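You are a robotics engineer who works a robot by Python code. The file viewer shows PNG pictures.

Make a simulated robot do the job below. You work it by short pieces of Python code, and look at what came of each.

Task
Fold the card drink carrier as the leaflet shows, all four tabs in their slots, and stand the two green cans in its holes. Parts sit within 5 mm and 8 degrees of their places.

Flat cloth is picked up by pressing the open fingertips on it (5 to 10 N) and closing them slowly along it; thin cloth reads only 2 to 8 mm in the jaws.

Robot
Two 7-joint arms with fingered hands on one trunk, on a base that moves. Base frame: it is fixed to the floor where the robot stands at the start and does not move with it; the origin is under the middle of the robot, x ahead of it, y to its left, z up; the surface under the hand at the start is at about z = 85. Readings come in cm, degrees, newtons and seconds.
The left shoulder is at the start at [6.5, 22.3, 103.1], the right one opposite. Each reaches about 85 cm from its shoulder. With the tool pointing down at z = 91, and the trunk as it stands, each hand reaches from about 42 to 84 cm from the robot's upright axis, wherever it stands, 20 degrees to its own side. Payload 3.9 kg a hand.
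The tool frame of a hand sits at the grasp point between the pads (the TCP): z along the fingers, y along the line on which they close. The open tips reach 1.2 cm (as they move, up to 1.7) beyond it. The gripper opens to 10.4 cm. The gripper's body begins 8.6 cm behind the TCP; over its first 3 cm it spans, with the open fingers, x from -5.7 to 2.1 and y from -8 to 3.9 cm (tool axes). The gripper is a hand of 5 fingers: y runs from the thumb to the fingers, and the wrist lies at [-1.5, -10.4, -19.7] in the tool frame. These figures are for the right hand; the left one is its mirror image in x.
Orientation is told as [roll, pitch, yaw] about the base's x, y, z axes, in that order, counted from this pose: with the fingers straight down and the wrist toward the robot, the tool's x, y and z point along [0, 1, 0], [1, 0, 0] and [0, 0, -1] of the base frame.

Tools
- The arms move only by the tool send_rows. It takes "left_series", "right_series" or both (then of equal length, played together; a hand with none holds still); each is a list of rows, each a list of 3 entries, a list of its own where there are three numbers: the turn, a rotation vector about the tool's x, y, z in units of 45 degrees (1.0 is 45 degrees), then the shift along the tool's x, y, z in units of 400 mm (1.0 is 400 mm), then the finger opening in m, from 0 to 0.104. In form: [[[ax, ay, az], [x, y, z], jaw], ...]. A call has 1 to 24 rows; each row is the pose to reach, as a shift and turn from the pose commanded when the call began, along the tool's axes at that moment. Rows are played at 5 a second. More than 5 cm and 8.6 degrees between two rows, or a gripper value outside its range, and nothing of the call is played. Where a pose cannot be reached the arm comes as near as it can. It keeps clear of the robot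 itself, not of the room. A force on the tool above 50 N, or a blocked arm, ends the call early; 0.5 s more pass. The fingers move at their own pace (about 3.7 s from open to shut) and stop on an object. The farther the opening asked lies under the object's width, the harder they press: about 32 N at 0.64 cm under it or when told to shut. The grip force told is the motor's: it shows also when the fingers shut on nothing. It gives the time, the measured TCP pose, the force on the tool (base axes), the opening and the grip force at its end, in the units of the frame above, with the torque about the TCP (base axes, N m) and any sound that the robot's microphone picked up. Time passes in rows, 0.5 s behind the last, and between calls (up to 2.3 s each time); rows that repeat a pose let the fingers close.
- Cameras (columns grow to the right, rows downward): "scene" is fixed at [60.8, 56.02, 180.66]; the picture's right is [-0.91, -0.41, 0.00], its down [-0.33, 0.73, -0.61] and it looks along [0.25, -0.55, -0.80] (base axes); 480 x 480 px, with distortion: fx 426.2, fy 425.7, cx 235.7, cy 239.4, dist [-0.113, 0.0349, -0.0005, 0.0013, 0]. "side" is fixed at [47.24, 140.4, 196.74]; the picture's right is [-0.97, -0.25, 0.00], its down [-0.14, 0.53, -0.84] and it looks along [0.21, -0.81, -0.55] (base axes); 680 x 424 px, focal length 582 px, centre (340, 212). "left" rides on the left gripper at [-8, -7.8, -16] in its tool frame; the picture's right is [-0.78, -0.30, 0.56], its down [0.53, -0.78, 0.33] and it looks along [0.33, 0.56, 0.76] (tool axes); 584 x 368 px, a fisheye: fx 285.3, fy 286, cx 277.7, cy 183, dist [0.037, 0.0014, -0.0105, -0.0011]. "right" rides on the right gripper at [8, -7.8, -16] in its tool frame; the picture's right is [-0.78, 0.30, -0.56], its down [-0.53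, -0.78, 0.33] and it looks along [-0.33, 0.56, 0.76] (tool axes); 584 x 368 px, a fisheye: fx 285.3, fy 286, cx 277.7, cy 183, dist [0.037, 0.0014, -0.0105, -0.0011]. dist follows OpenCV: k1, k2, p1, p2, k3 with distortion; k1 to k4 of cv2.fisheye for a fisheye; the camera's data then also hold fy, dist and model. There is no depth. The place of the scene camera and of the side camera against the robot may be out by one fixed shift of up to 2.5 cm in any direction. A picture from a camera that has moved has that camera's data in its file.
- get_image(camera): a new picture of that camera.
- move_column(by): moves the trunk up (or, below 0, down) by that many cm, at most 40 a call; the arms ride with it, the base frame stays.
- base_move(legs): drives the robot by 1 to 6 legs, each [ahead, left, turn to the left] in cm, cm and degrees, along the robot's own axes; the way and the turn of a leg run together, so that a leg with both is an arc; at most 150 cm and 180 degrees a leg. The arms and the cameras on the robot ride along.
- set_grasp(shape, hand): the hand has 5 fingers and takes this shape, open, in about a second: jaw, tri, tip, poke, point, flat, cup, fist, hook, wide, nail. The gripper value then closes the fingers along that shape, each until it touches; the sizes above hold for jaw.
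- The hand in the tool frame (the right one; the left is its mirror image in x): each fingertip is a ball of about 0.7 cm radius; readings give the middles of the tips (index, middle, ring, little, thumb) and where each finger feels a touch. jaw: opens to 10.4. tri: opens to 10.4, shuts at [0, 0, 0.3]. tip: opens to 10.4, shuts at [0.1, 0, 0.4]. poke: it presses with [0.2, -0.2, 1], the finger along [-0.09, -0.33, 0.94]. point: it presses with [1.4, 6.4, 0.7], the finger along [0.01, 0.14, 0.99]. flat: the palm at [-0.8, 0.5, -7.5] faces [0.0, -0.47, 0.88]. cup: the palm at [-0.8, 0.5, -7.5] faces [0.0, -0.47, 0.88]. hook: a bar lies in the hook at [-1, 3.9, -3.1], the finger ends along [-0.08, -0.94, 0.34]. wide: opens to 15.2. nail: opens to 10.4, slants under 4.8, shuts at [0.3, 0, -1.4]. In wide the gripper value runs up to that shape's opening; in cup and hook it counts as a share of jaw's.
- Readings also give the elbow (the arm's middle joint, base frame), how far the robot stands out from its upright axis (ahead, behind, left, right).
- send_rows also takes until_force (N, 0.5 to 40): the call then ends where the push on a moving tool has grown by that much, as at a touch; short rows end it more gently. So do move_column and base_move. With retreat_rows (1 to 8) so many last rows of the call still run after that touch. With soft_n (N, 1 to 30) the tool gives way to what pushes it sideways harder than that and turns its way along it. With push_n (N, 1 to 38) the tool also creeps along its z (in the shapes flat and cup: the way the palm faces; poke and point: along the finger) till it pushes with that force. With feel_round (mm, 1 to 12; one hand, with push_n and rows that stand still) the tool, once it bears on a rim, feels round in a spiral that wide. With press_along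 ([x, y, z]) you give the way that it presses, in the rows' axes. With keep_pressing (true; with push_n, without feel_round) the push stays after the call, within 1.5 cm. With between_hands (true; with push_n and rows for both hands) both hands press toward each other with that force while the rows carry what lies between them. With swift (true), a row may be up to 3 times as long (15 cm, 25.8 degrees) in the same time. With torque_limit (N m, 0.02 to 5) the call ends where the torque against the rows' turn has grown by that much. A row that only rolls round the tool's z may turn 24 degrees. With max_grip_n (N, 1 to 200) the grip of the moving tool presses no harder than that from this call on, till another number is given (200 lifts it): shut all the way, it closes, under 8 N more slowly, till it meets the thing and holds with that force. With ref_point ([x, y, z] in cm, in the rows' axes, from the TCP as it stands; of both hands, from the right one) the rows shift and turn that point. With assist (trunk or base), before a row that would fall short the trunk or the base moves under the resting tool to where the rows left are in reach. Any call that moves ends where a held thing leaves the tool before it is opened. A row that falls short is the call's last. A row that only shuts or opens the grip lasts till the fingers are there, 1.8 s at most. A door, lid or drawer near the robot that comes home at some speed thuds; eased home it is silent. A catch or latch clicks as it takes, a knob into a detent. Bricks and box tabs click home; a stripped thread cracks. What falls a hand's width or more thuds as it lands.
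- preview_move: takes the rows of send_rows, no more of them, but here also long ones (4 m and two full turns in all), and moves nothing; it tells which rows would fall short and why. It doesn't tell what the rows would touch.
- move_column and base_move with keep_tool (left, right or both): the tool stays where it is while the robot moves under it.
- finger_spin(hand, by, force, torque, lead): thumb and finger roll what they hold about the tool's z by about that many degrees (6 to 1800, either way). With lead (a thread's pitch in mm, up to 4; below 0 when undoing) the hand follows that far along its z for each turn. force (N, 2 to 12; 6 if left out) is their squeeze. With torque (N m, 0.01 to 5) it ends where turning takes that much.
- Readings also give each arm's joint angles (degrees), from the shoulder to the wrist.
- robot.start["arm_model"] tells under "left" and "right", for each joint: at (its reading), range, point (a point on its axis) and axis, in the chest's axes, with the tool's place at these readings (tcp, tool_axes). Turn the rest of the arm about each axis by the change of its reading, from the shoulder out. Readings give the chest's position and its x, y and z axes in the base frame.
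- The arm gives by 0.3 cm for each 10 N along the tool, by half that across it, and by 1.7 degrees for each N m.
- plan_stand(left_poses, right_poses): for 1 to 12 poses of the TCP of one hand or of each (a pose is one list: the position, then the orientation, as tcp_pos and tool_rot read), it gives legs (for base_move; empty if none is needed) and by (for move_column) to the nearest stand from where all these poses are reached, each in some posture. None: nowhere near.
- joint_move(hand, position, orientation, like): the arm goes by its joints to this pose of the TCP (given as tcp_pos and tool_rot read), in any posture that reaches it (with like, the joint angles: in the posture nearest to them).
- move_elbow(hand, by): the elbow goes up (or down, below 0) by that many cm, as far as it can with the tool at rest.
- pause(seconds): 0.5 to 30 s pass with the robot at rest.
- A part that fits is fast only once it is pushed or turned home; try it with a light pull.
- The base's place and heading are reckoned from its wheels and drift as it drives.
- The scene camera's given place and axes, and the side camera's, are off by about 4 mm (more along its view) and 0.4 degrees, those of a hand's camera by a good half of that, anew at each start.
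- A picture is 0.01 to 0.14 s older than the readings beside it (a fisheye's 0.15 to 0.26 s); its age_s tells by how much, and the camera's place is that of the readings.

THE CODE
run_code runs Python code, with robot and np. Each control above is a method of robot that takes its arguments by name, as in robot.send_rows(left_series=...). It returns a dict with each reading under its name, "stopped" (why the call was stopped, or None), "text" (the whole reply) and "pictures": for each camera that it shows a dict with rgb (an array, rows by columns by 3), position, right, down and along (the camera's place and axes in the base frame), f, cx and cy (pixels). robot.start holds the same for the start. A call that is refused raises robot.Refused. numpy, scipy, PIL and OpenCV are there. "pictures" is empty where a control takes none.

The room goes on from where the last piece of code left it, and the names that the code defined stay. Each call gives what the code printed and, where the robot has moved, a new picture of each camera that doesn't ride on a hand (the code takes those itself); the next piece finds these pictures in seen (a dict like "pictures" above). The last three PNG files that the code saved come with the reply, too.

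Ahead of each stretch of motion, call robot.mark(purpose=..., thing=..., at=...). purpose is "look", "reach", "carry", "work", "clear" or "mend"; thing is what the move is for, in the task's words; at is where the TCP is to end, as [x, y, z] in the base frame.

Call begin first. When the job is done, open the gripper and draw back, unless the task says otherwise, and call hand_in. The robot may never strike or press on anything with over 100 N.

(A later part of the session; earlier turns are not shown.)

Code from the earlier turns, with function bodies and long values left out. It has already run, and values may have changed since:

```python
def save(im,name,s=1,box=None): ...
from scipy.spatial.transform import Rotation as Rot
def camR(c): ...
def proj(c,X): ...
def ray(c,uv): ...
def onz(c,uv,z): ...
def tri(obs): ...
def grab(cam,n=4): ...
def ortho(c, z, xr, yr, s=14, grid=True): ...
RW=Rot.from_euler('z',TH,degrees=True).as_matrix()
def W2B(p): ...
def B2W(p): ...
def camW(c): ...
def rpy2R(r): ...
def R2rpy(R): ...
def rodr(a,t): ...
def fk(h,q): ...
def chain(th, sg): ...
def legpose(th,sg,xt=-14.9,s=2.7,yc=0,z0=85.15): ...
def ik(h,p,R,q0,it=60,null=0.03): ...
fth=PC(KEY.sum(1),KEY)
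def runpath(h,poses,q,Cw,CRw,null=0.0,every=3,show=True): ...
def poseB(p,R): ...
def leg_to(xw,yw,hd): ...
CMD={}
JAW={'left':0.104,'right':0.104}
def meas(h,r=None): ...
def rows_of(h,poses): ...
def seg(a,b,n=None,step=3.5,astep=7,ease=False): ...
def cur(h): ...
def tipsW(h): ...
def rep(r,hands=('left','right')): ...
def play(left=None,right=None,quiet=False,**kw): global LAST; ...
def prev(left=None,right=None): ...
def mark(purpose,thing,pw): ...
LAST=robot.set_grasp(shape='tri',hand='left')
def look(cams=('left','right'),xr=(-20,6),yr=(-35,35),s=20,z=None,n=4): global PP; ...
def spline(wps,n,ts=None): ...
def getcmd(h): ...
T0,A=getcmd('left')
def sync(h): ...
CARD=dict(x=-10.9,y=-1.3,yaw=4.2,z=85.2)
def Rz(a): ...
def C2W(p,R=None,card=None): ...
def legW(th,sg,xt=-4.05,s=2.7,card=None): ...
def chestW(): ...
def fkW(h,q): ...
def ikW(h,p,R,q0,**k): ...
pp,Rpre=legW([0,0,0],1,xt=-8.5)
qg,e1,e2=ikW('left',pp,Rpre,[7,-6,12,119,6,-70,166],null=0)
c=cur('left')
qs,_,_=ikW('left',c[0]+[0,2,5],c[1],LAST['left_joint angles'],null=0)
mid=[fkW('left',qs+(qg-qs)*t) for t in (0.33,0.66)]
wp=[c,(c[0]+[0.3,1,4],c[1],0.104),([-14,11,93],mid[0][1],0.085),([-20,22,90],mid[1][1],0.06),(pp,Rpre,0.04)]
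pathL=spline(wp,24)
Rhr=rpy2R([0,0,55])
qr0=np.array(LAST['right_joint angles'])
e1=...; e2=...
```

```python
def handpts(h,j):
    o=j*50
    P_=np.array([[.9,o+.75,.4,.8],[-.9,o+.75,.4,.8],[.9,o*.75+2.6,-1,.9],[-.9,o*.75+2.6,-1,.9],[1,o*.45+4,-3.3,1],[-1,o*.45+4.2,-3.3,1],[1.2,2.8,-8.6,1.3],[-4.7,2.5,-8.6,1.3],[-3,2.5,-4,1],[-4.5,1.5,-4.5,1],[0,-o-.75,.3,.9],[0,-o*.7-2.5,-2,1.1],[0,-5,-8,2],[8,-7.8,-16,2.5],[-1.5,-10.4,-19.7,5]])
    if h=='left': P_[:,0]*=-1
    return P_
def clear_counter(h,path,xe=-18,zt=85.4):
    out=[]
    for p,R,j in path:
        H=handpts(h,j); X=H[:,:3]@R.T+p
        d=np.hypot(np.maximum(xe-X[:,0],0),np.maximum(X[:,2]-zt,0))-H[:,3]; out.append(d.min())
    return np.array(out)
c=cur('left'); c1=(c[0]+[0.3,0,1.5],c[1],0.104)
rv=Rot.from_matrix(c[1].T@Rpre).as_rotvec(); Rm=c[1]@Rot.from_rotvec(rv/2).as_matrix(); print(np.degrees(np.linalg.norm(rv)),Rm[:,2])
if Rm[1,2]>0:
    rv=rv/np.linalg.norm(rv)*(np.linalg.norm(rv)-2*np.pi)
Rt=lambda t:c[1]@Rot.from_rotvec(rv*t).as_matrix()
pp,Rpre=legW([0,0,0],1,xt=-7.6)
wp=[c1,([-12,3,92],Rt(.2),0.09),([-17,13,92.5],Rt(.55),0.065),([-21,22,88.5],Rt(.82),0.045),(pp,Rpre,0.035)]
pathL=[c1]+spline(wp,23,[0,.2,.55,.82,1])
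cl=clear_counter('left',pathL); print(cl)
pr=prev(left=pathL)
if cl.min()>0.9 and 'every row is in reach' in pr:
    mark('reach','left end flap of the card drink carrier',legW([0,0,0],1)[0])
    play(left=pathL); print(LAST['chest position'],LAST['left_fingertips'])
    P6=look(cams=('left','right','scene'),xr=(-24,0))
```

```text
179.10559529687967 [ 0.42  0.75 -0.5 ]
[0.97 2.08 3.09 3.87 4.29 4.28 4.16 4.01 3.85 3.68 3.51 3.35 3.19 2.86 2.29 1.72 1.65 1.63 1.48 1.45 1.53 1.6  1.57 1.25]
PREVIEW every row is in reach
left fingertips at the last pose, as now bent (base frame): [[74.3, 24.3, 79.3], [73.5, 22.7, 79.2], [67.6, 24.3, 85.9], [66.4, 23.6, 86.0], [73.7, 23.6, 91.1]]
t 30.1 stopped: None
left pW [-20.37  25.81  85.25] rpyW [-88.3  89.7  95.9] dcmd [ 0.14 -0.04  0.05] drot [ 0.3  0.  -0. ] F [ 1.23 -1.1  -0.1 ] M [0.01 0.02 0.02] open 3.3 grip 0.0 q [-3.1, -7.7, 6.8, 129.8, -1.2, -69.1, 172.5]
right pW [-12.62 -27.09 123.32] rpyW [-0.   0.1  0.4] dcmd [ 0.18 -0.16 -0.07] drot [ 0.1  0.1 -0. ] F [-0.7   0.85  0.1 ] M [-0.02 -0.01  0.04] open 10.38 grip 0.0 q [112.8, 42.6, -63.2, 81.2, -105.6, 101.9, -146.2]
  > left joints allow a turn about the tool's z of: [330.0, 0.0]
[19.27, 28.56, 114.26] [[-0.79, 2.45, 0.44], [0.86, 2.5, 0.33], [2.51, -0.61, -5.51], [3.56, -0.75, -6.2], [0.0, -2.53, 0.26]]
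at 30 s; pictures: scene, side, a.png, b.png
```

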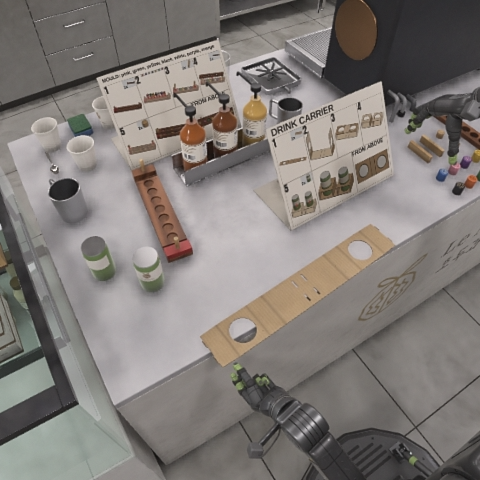

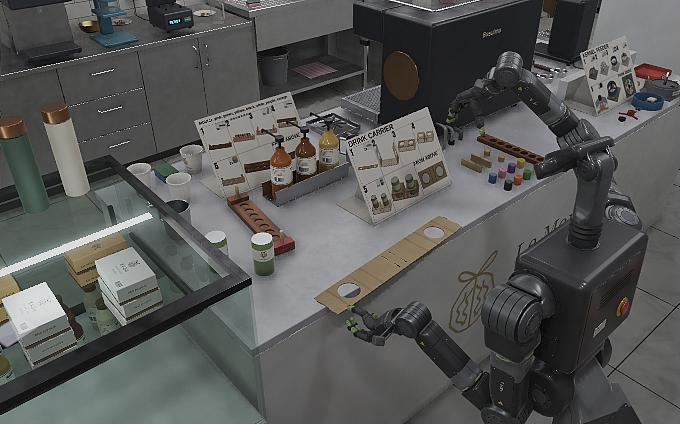

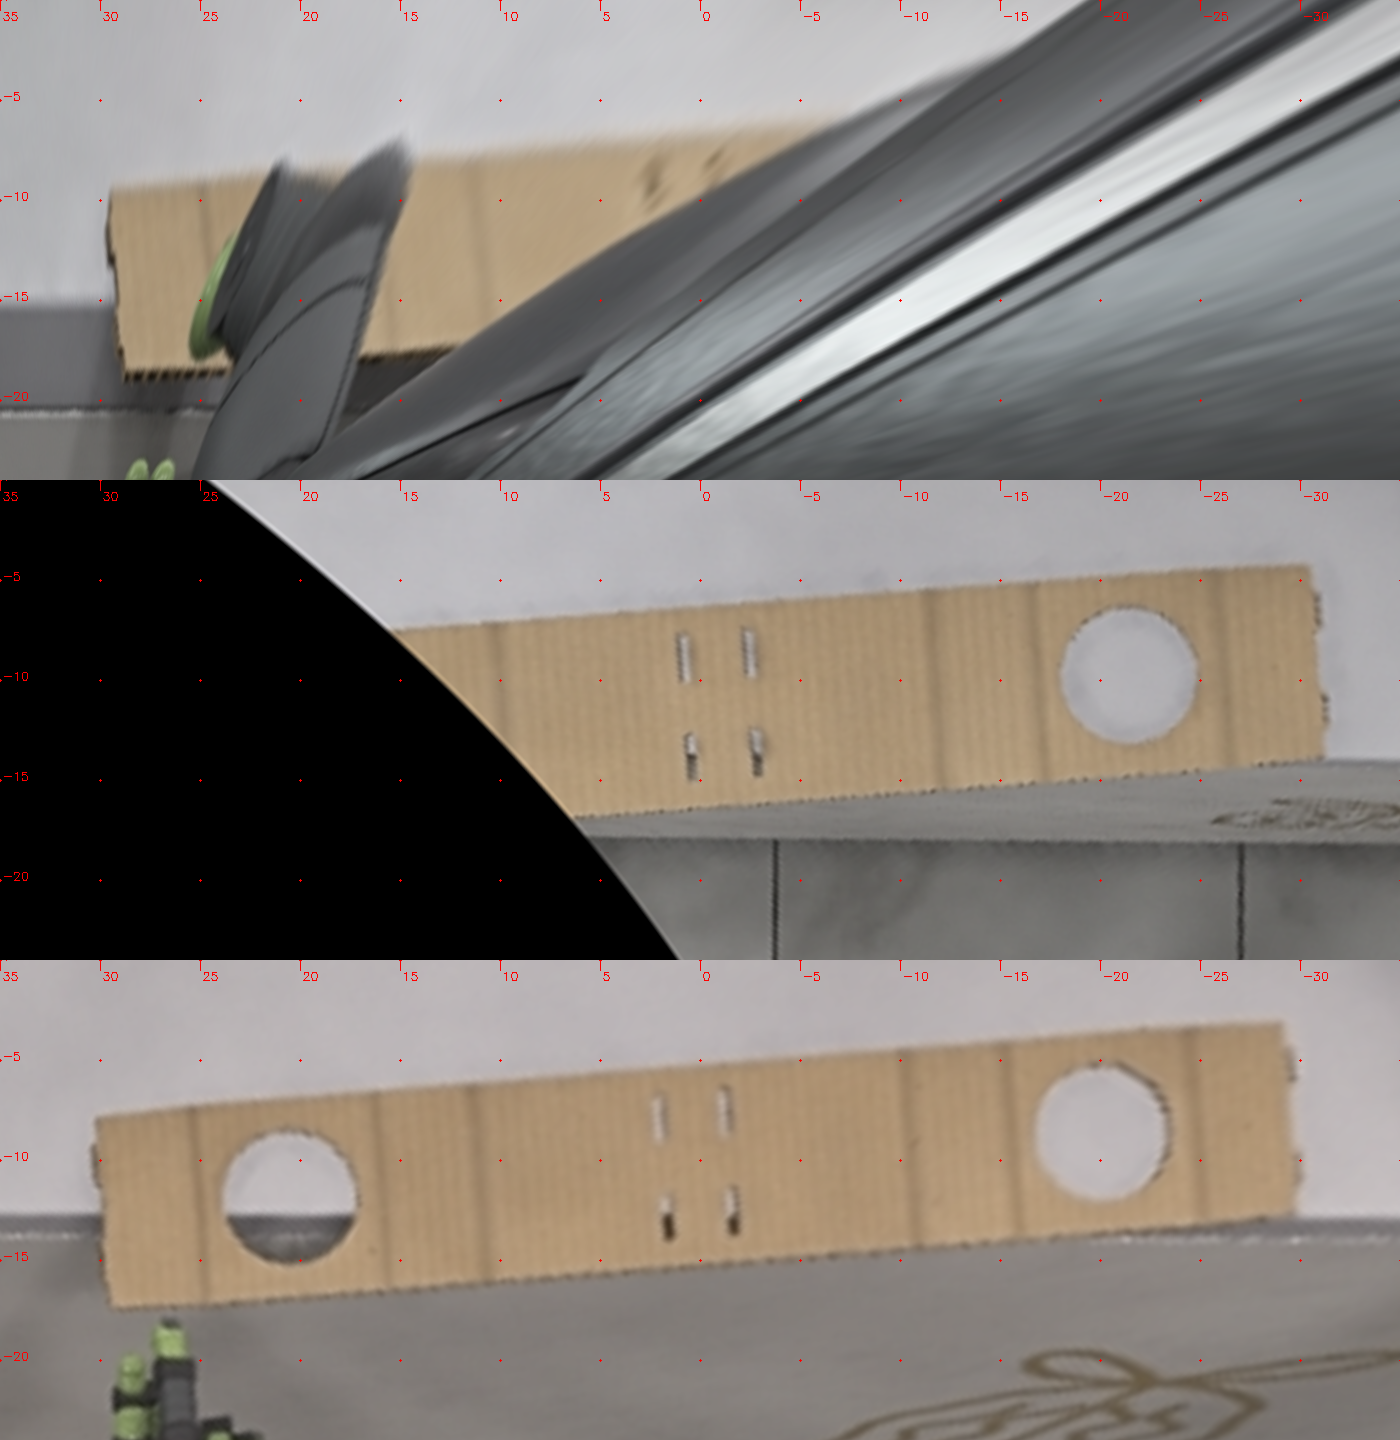

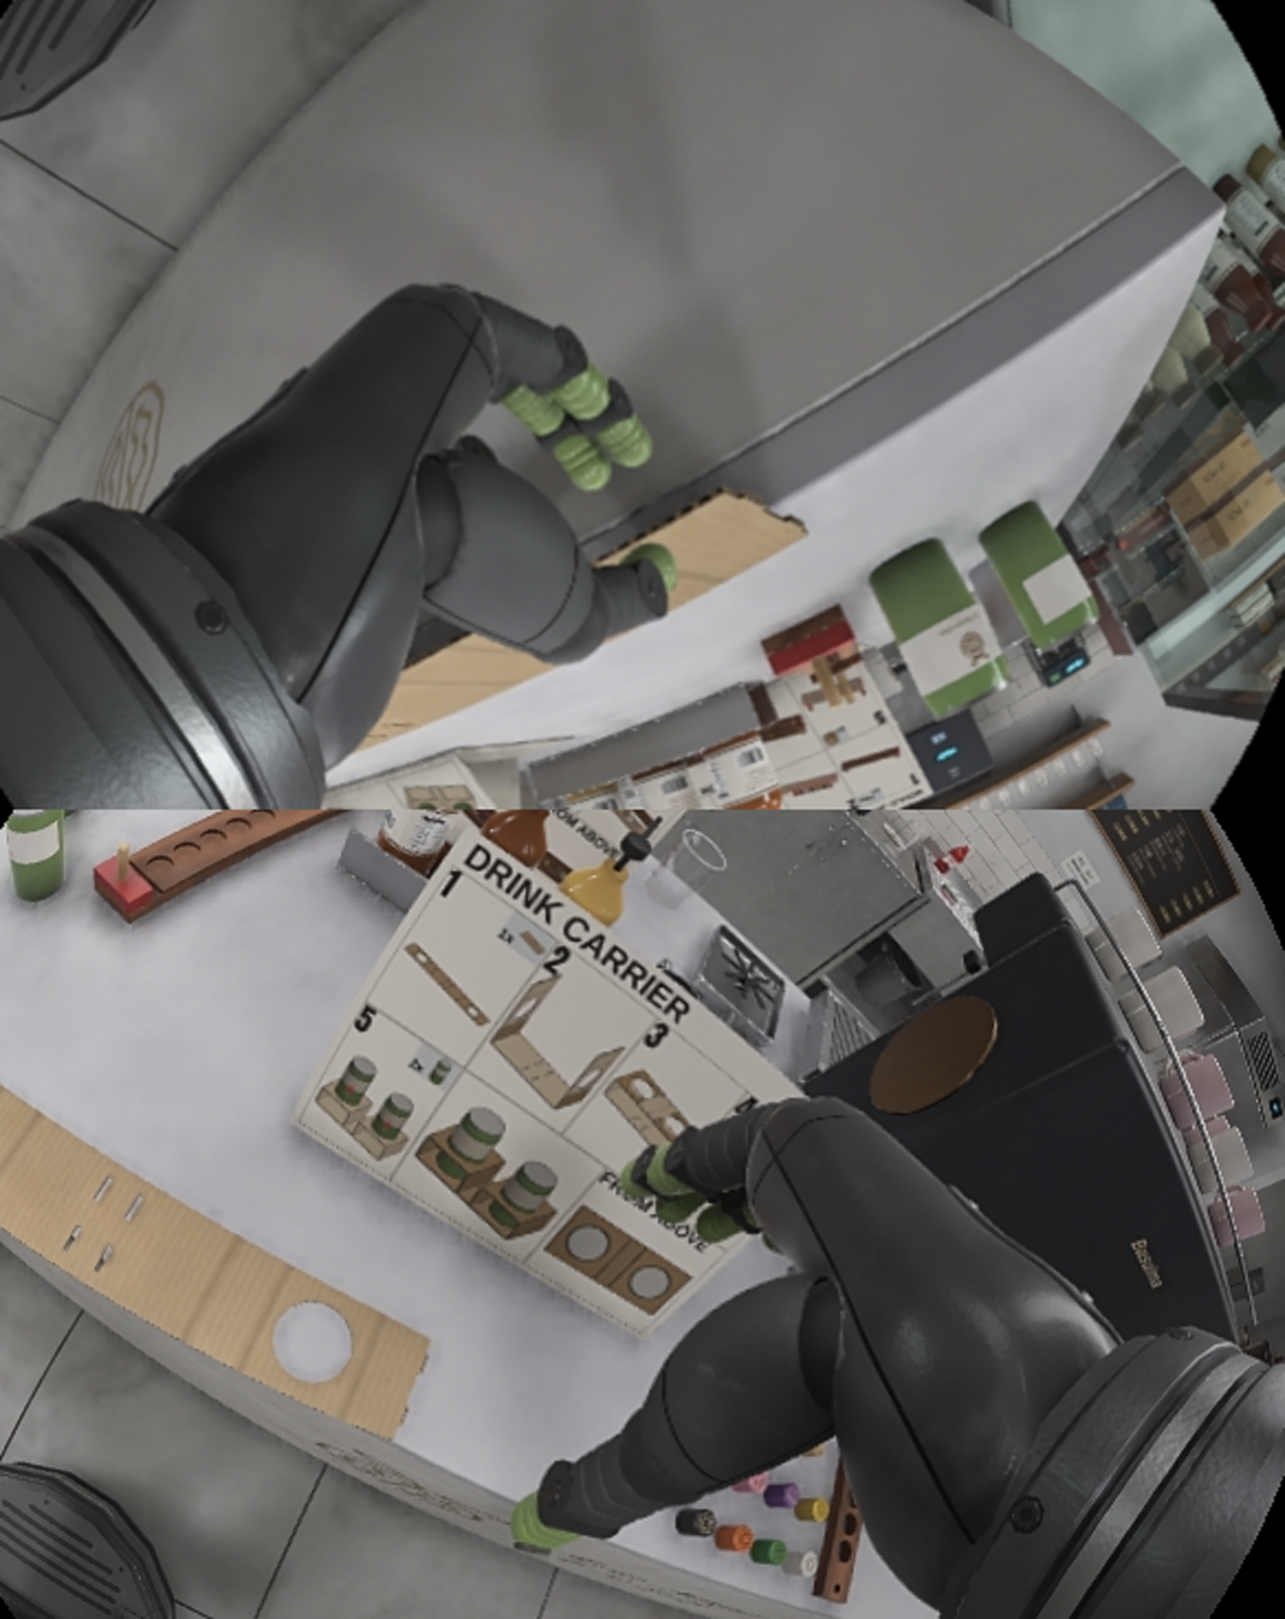

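```python
CARD=dict(x=-11.25,y=-1.2,yaw=4.3,z=85.2)
mark('reach','floor panel of the card drink carrier',[-9.3,-8.7,86.5])
LAST=robot.set_grasp(shape='tri',hand='right')
tg=np.array([-15,-15,110.])
qr,e1,e2=ikW('right',tg,Rhr,[80,30,-60,85,78,-80,-10],null=0); print(qr)
try:
    r=robot.joint_move(hand='right',position=[float(v) for v in W2B(tg)],orientation=[float(v) for v in R2rpy(RW@Rhr)],like=[float(v) for v in qr]); LAST=r
    sync('right'); rep(r)
    P7=look(cams=('left','right','scene'),xr=(-24,0))
except robot.Refused as e: print(e)
```

```text
[ 87.63  38.55 -51.02  90.63  88.16 -88.29  -4.8 ]
t 38.6 stopped: None
left pW [-20.52  26.05  85.31] rpyW [-87.4  89.7  96.6] dcmd [-0.01  0.2   0.11] drot [ 0.3  0.  -0.2] F [-0.78  0.44  0.2 ] M [-0.    0.04  0.01] open 3.3 grip 0.0 q [-3.2, -7.7, 6.8, 129.8, -1.2, -69.1, 172.5]
right pW [-14.87 -15.02 110.07] rpyW [-0.1  0.1 55.3] dcmd [ 0.12 -0.02  0.07] drot [-0.1 -0.   0.3] F [ 0.14 -0.03  0.  ] M [-0.04 -0.03 -0.01] open 10.23 grip 0.0 q [86.9, 37.9, -49.5, 91.1, 87.3, -89.5, -4.5]
at 39 s; pictures: scene, side, a.png, b.png
```

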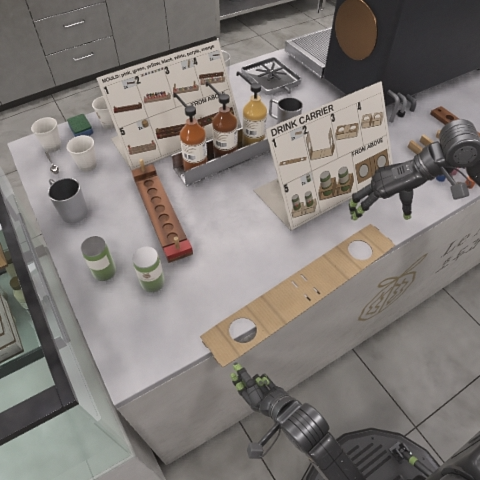

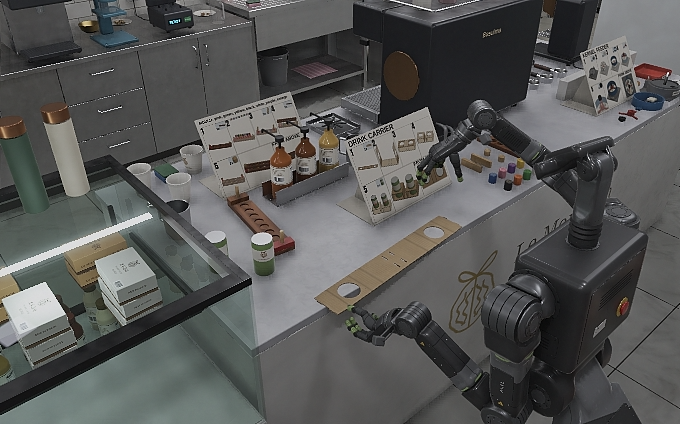

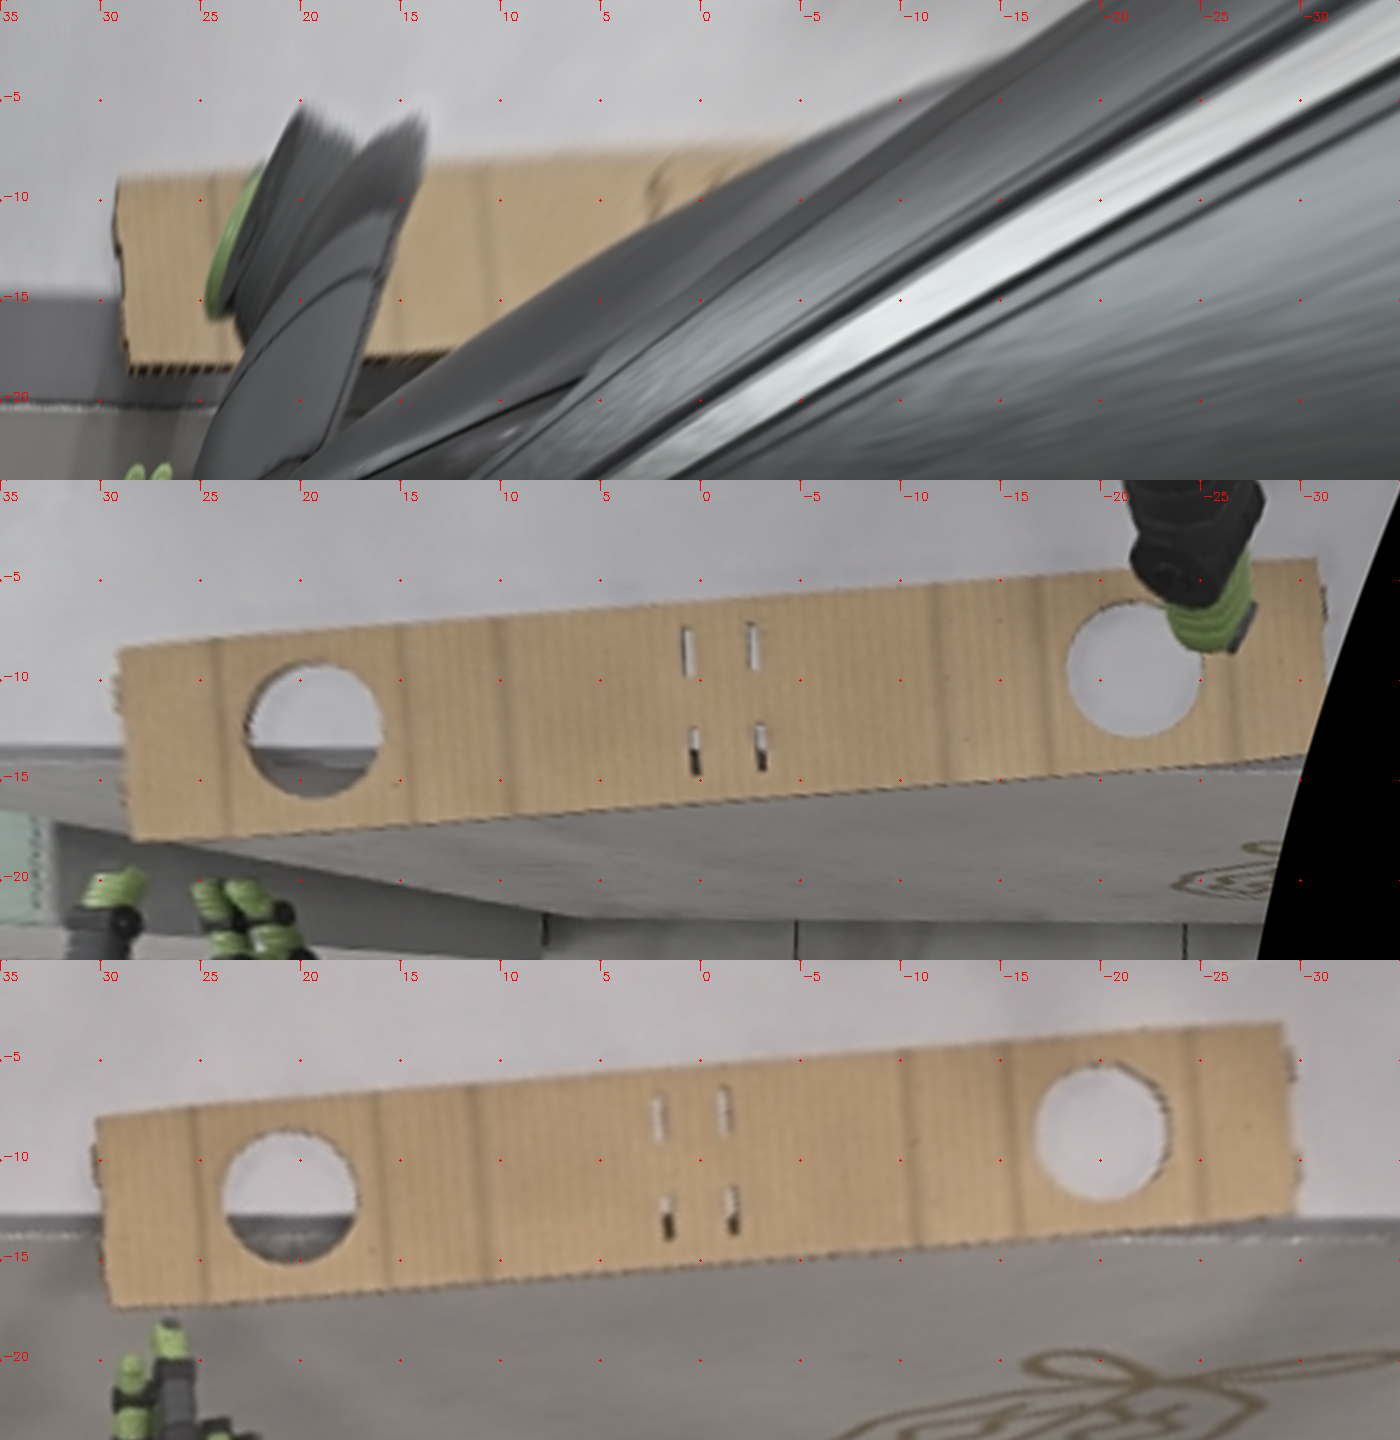

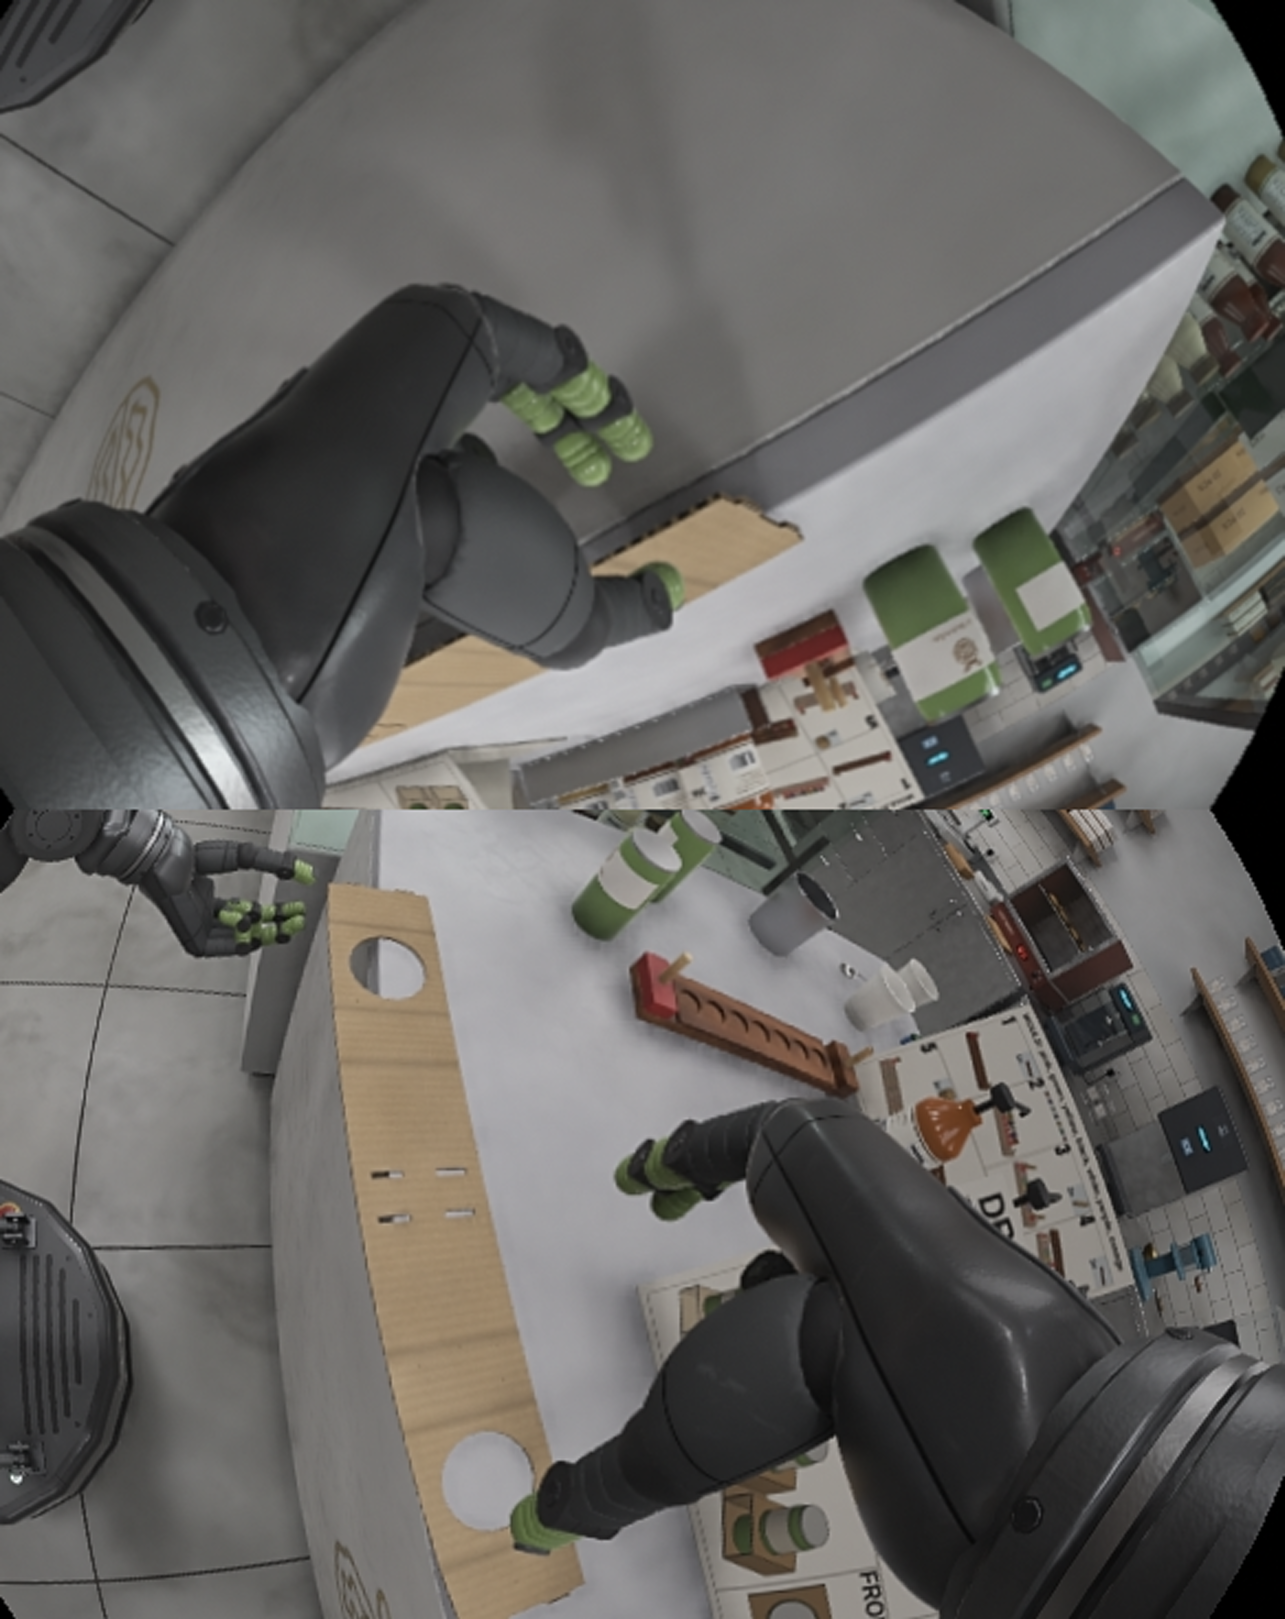

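```python
CARD=dict(x=-11.25,y=-1.15,yaw=4.3,z=85.2)
sync('left'); print(CMD['left'][0])
pg,Rg=legW([0,0,0],1,xt=-4.0,s=2.6)
mark('reach','left end flap of the card drink carrier',pg)
pl=seg(cur('left'),(pg,Rg,0.016),n=8,ease=True)+[(pg,Rg,j) for j in (0.012,0.008,0.004,0,0,0)]
prr=seg(cur('right'),([-9.6,-8.9,88.0],Rhr,0.035),n=14,ease=True)
pr=prev(left=pl,right=prr)
play(left=pl,right=prr,max_grip_n=20); print(LAST['left_fingertips']); print(tipsW('left')); print(tipsW('right'))
P8=look(cams=('left','right','scene'),xr=(-24,0))
```

```text
[-20.48  25.83  85.23]
PREVIEW every row is in reach
left fingertips at the last pose, as now bent (base frame): [[77.1, 22.7, 82.8], [76.3, 21.2, 82.7], [70.4, 22.8, 85.9], [69.2, 22.1, 86.0], [76.6, 22.0, 87.7]]
right fingertips at the last pose, as now bent (base frame): [[68.2, -8.4, 87.7], [68.9, -9.9, 87.6], [63.2, -13.8, 93.5], [63.6, -14.8, 94.1], [57.4, -13.3, 87.8]]
t 42.1 stopped: None
left pW [-17.31  26.09  85.05] rpyW [-79.3  89.7 104.9] dcmd [ 0.   -0.06 -0.15] drot [ 0.3  0.1 -0.1] F [ 0.03  0.14 -0.4 ] M [0.02 0.01 0.02] open 0.59 grip 19.8 q [2.3, -7.7, 7.5, 124.3, -1.6, -69.0, 172.1]
right pW [-9.56 -8.76 88.02] rpyW [-0.1  0.1 55.3] dcmd [0.04 0.14 0.02] drot [-0.1 -0.   0.3] F [0.39 0.14 0.3 ] M [-0.03 -0.01 -0.01] open 3.29 grip 0.2 q [67.6, 29.6, -59.0, 82.1, 71.9, -66.5, -12.1]
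  > left_touch: [[-0.98, 0.31, 0.31], [0.96, 0.29, 0.17], -, -, [-0.11, -0.06, 0.06]]
  > left joints allow a turn about the tool's z of: [330.0, 0.0]
  > right joints allow a turn about the tool's z of: [170.0, -70.0]
[[-0.9, 0.8, 0.25], [0.96, 0.83, 0.23], [2.49, -0.76, -6.5], [3.6, -0.71, -6.86], [-0.08, -0.4, 0.08]]
[[-17.13  27.01  84.25]
 [-17.01  25.16  84.21]
 [-23.61  23.13  85.8 ]
 [-23.89  22.    85.75]
 [-17.23  26.18  85.45]]
[[ -8.91  -6.2   87.57]
 [ -7.44  -7.25  87.68]
 [ -7.91 -10.74  93.5 ]
 [ -7.09 -11.43  94.25]
 [-10.93 -10.77  87.68]]
at 42 s; pictures: scene, side, a.png, b.png
```

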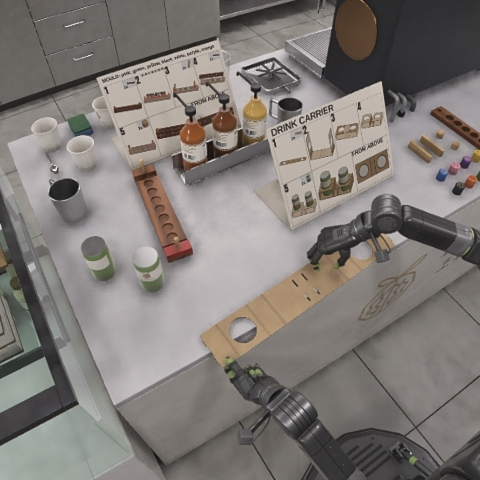

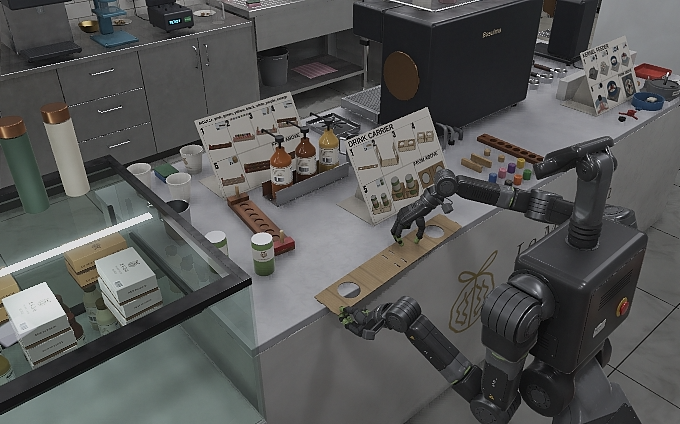

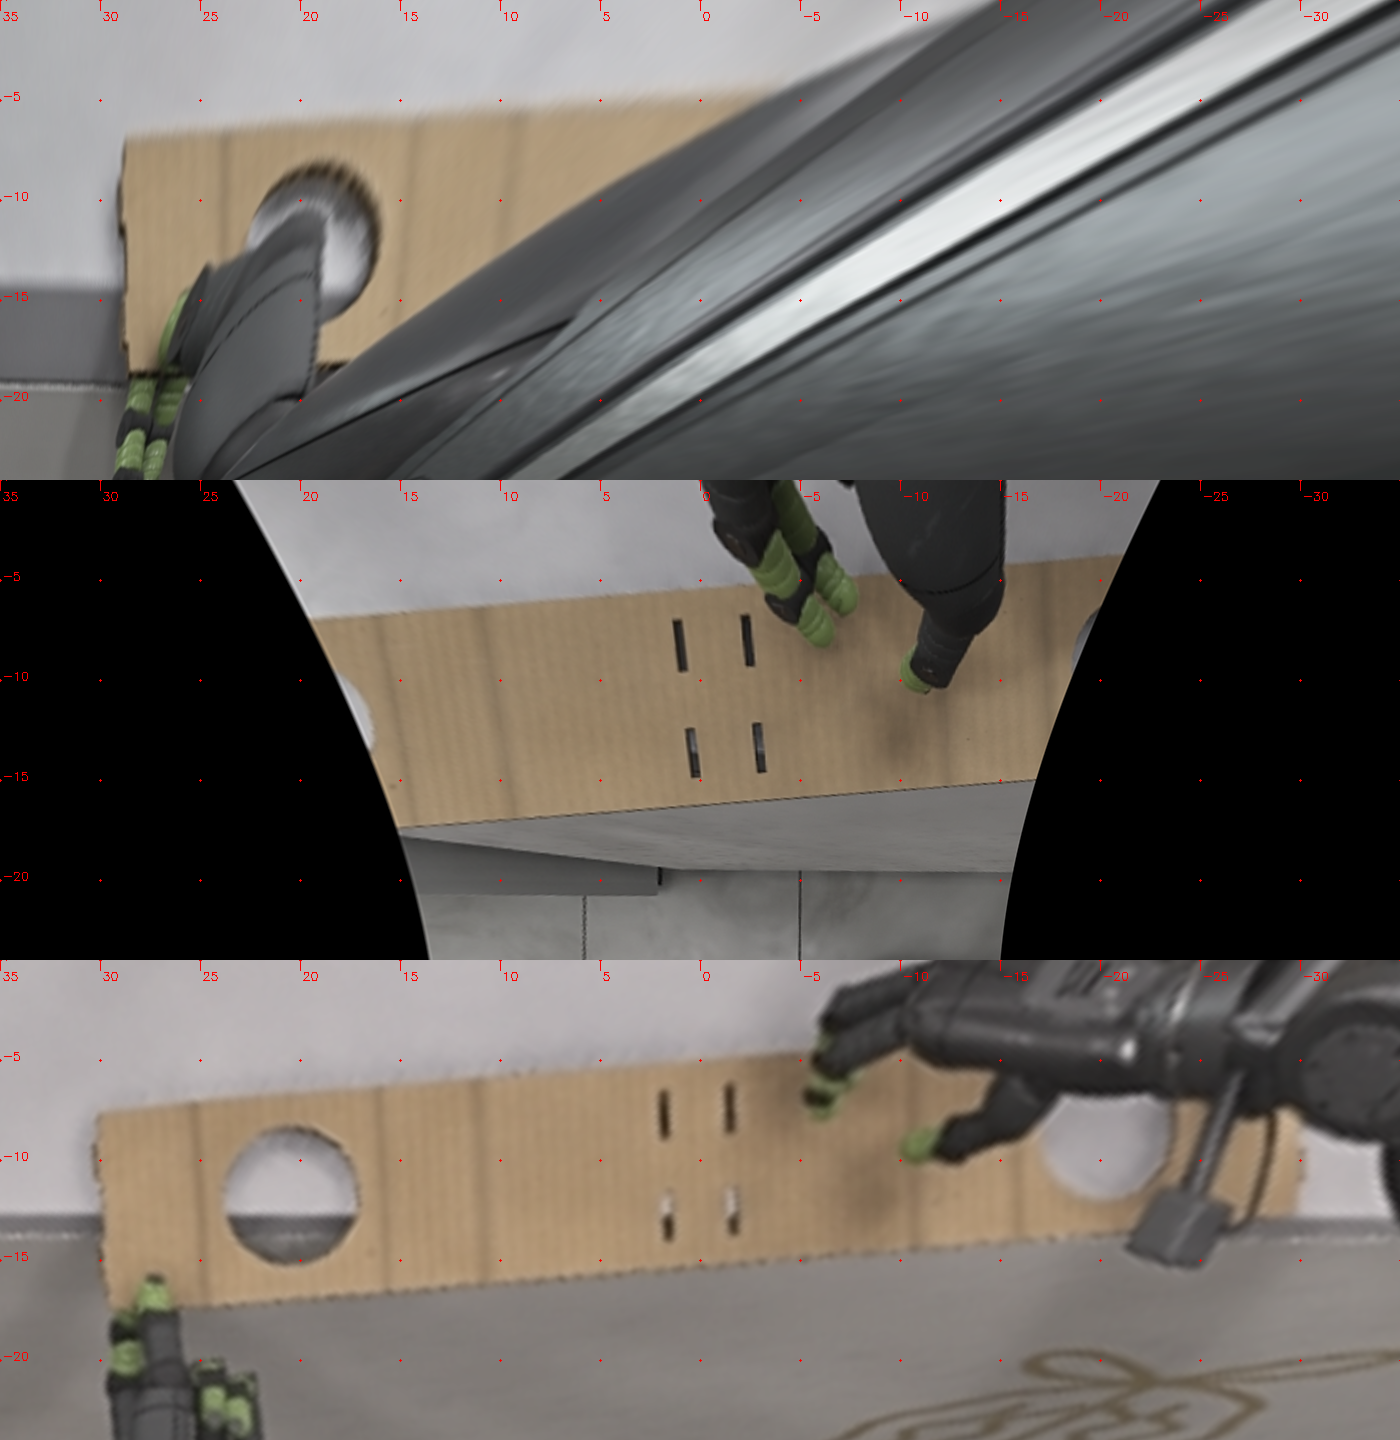

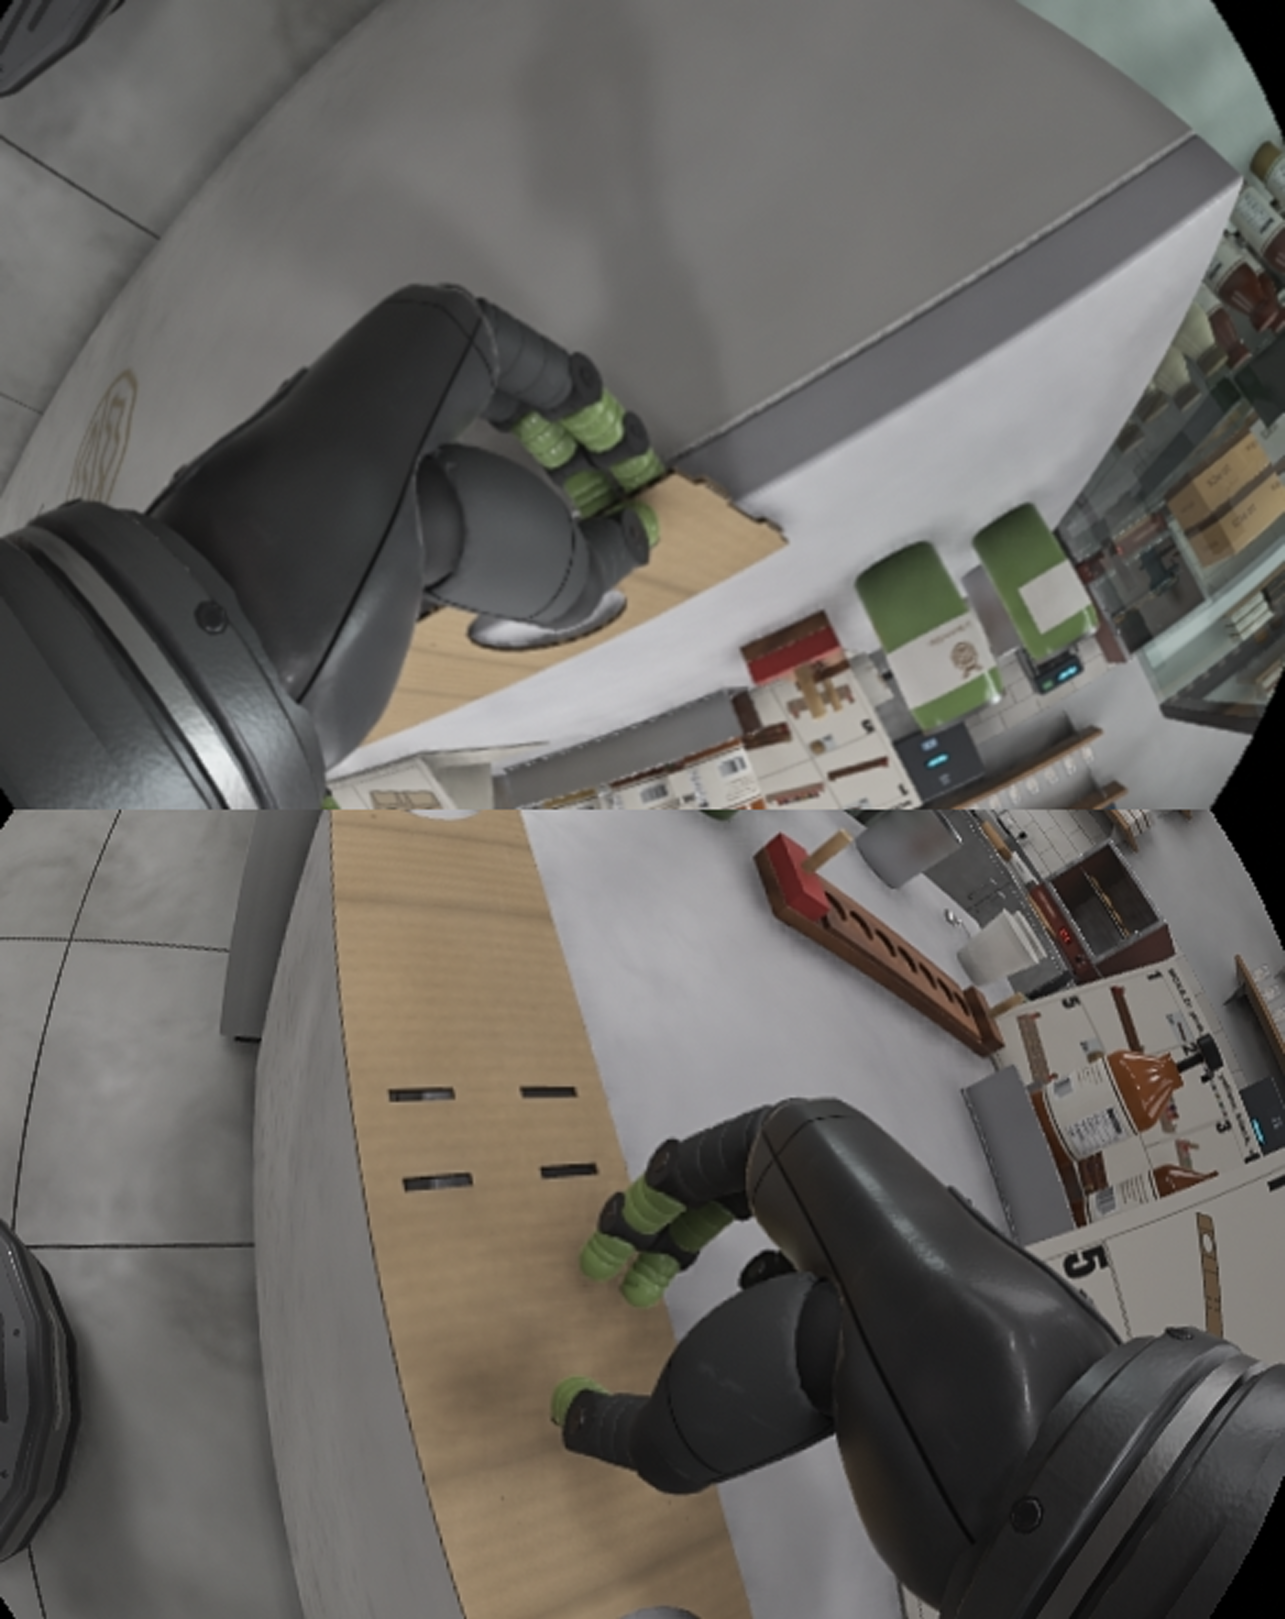

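```python
CARD=dict(x=-11.15,y=-1.15,yaw=-0.4,z=85.2)
pg,Rg=legW([0,0,0],1,xt=-4.0,s=2.6); pg=pg+[0,0,0.28]
mark('work','card drink carrier',pg)
c=cur('left')
pl=spline([c,(c[0]+(pg-c[0])*[.15,.15,1],seg(c,(pg,Rg,0),n=20)[2][1],0),(pg,Rg,0)],8,[0,.25,1])
pr=prev(left=pl)
play(left=pl); print(LAST['left_fingertips']); print(tipsW('left'))
P9=look(cams=('left','right','scene'),xr=(-24,0))
```

```text
PREVIEW every row is in reach
left fingertips at the last pose, as now bent (base frame): [[79.3, 21.8, 84.7], [78.2, 20.3, 84.7], [71.9, 22.8, 86.2], [70.8, 22.1, 86.2], [78.7, 21.2, 85.9]]
t 44.3 stopped: None
left pW [-15.05  26.63  85.52] rpyW [-45.8  89.7 134.1] dcmd [-0.09  0.07  0.04] drot [0.2 0.2 0.3] F [ 0.69  0.59 -0.6 ] M [-0.01  0.03 -0.04] open 0.59 grip 20.3 q [6.1, -1.0, 7.2, 120.6, 5.6, -70.4, 172.2]
right pW [-9.54 -8.73 87.97] rpyW [ 0.   0.2 55.1] dcmd [ 0.06  0.17 -0.03] drot [-0.2  0.1  0.1] F [ 0.36 -0.36 -0.8 ] M [0.02 0.01 0.  ] open 3.29 grip 0.1 q [67.5, 29.6, -59.0, 82.1, 71.9, -66.5, -12.1]
  > left_touch: [[-0.9, 0.28, 0.3], [0.88, 0.29, 0.18], -, -, [-0.15, 0.11, 0.11]]
  > left joints allow a turn about the tool's z of: [340.0, -30.0]
[[-0.9, 0.8, 0.25], [0.96, 0.83, 0.23], [2.45, -0.41, -6.64], [3.67, -0.44, -6.96], [-0.08, -0.4, 0.08]]
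[[-14.8   27.53  84.72]
 [-14.82  25.67  84.69]
 [-21.69  24.19  85.95]
 [-22.01  22.97  85.97]
 [-14.97  26.7   85.92]]
at 44 s; pictures: scene, side, a.png, b.png
```

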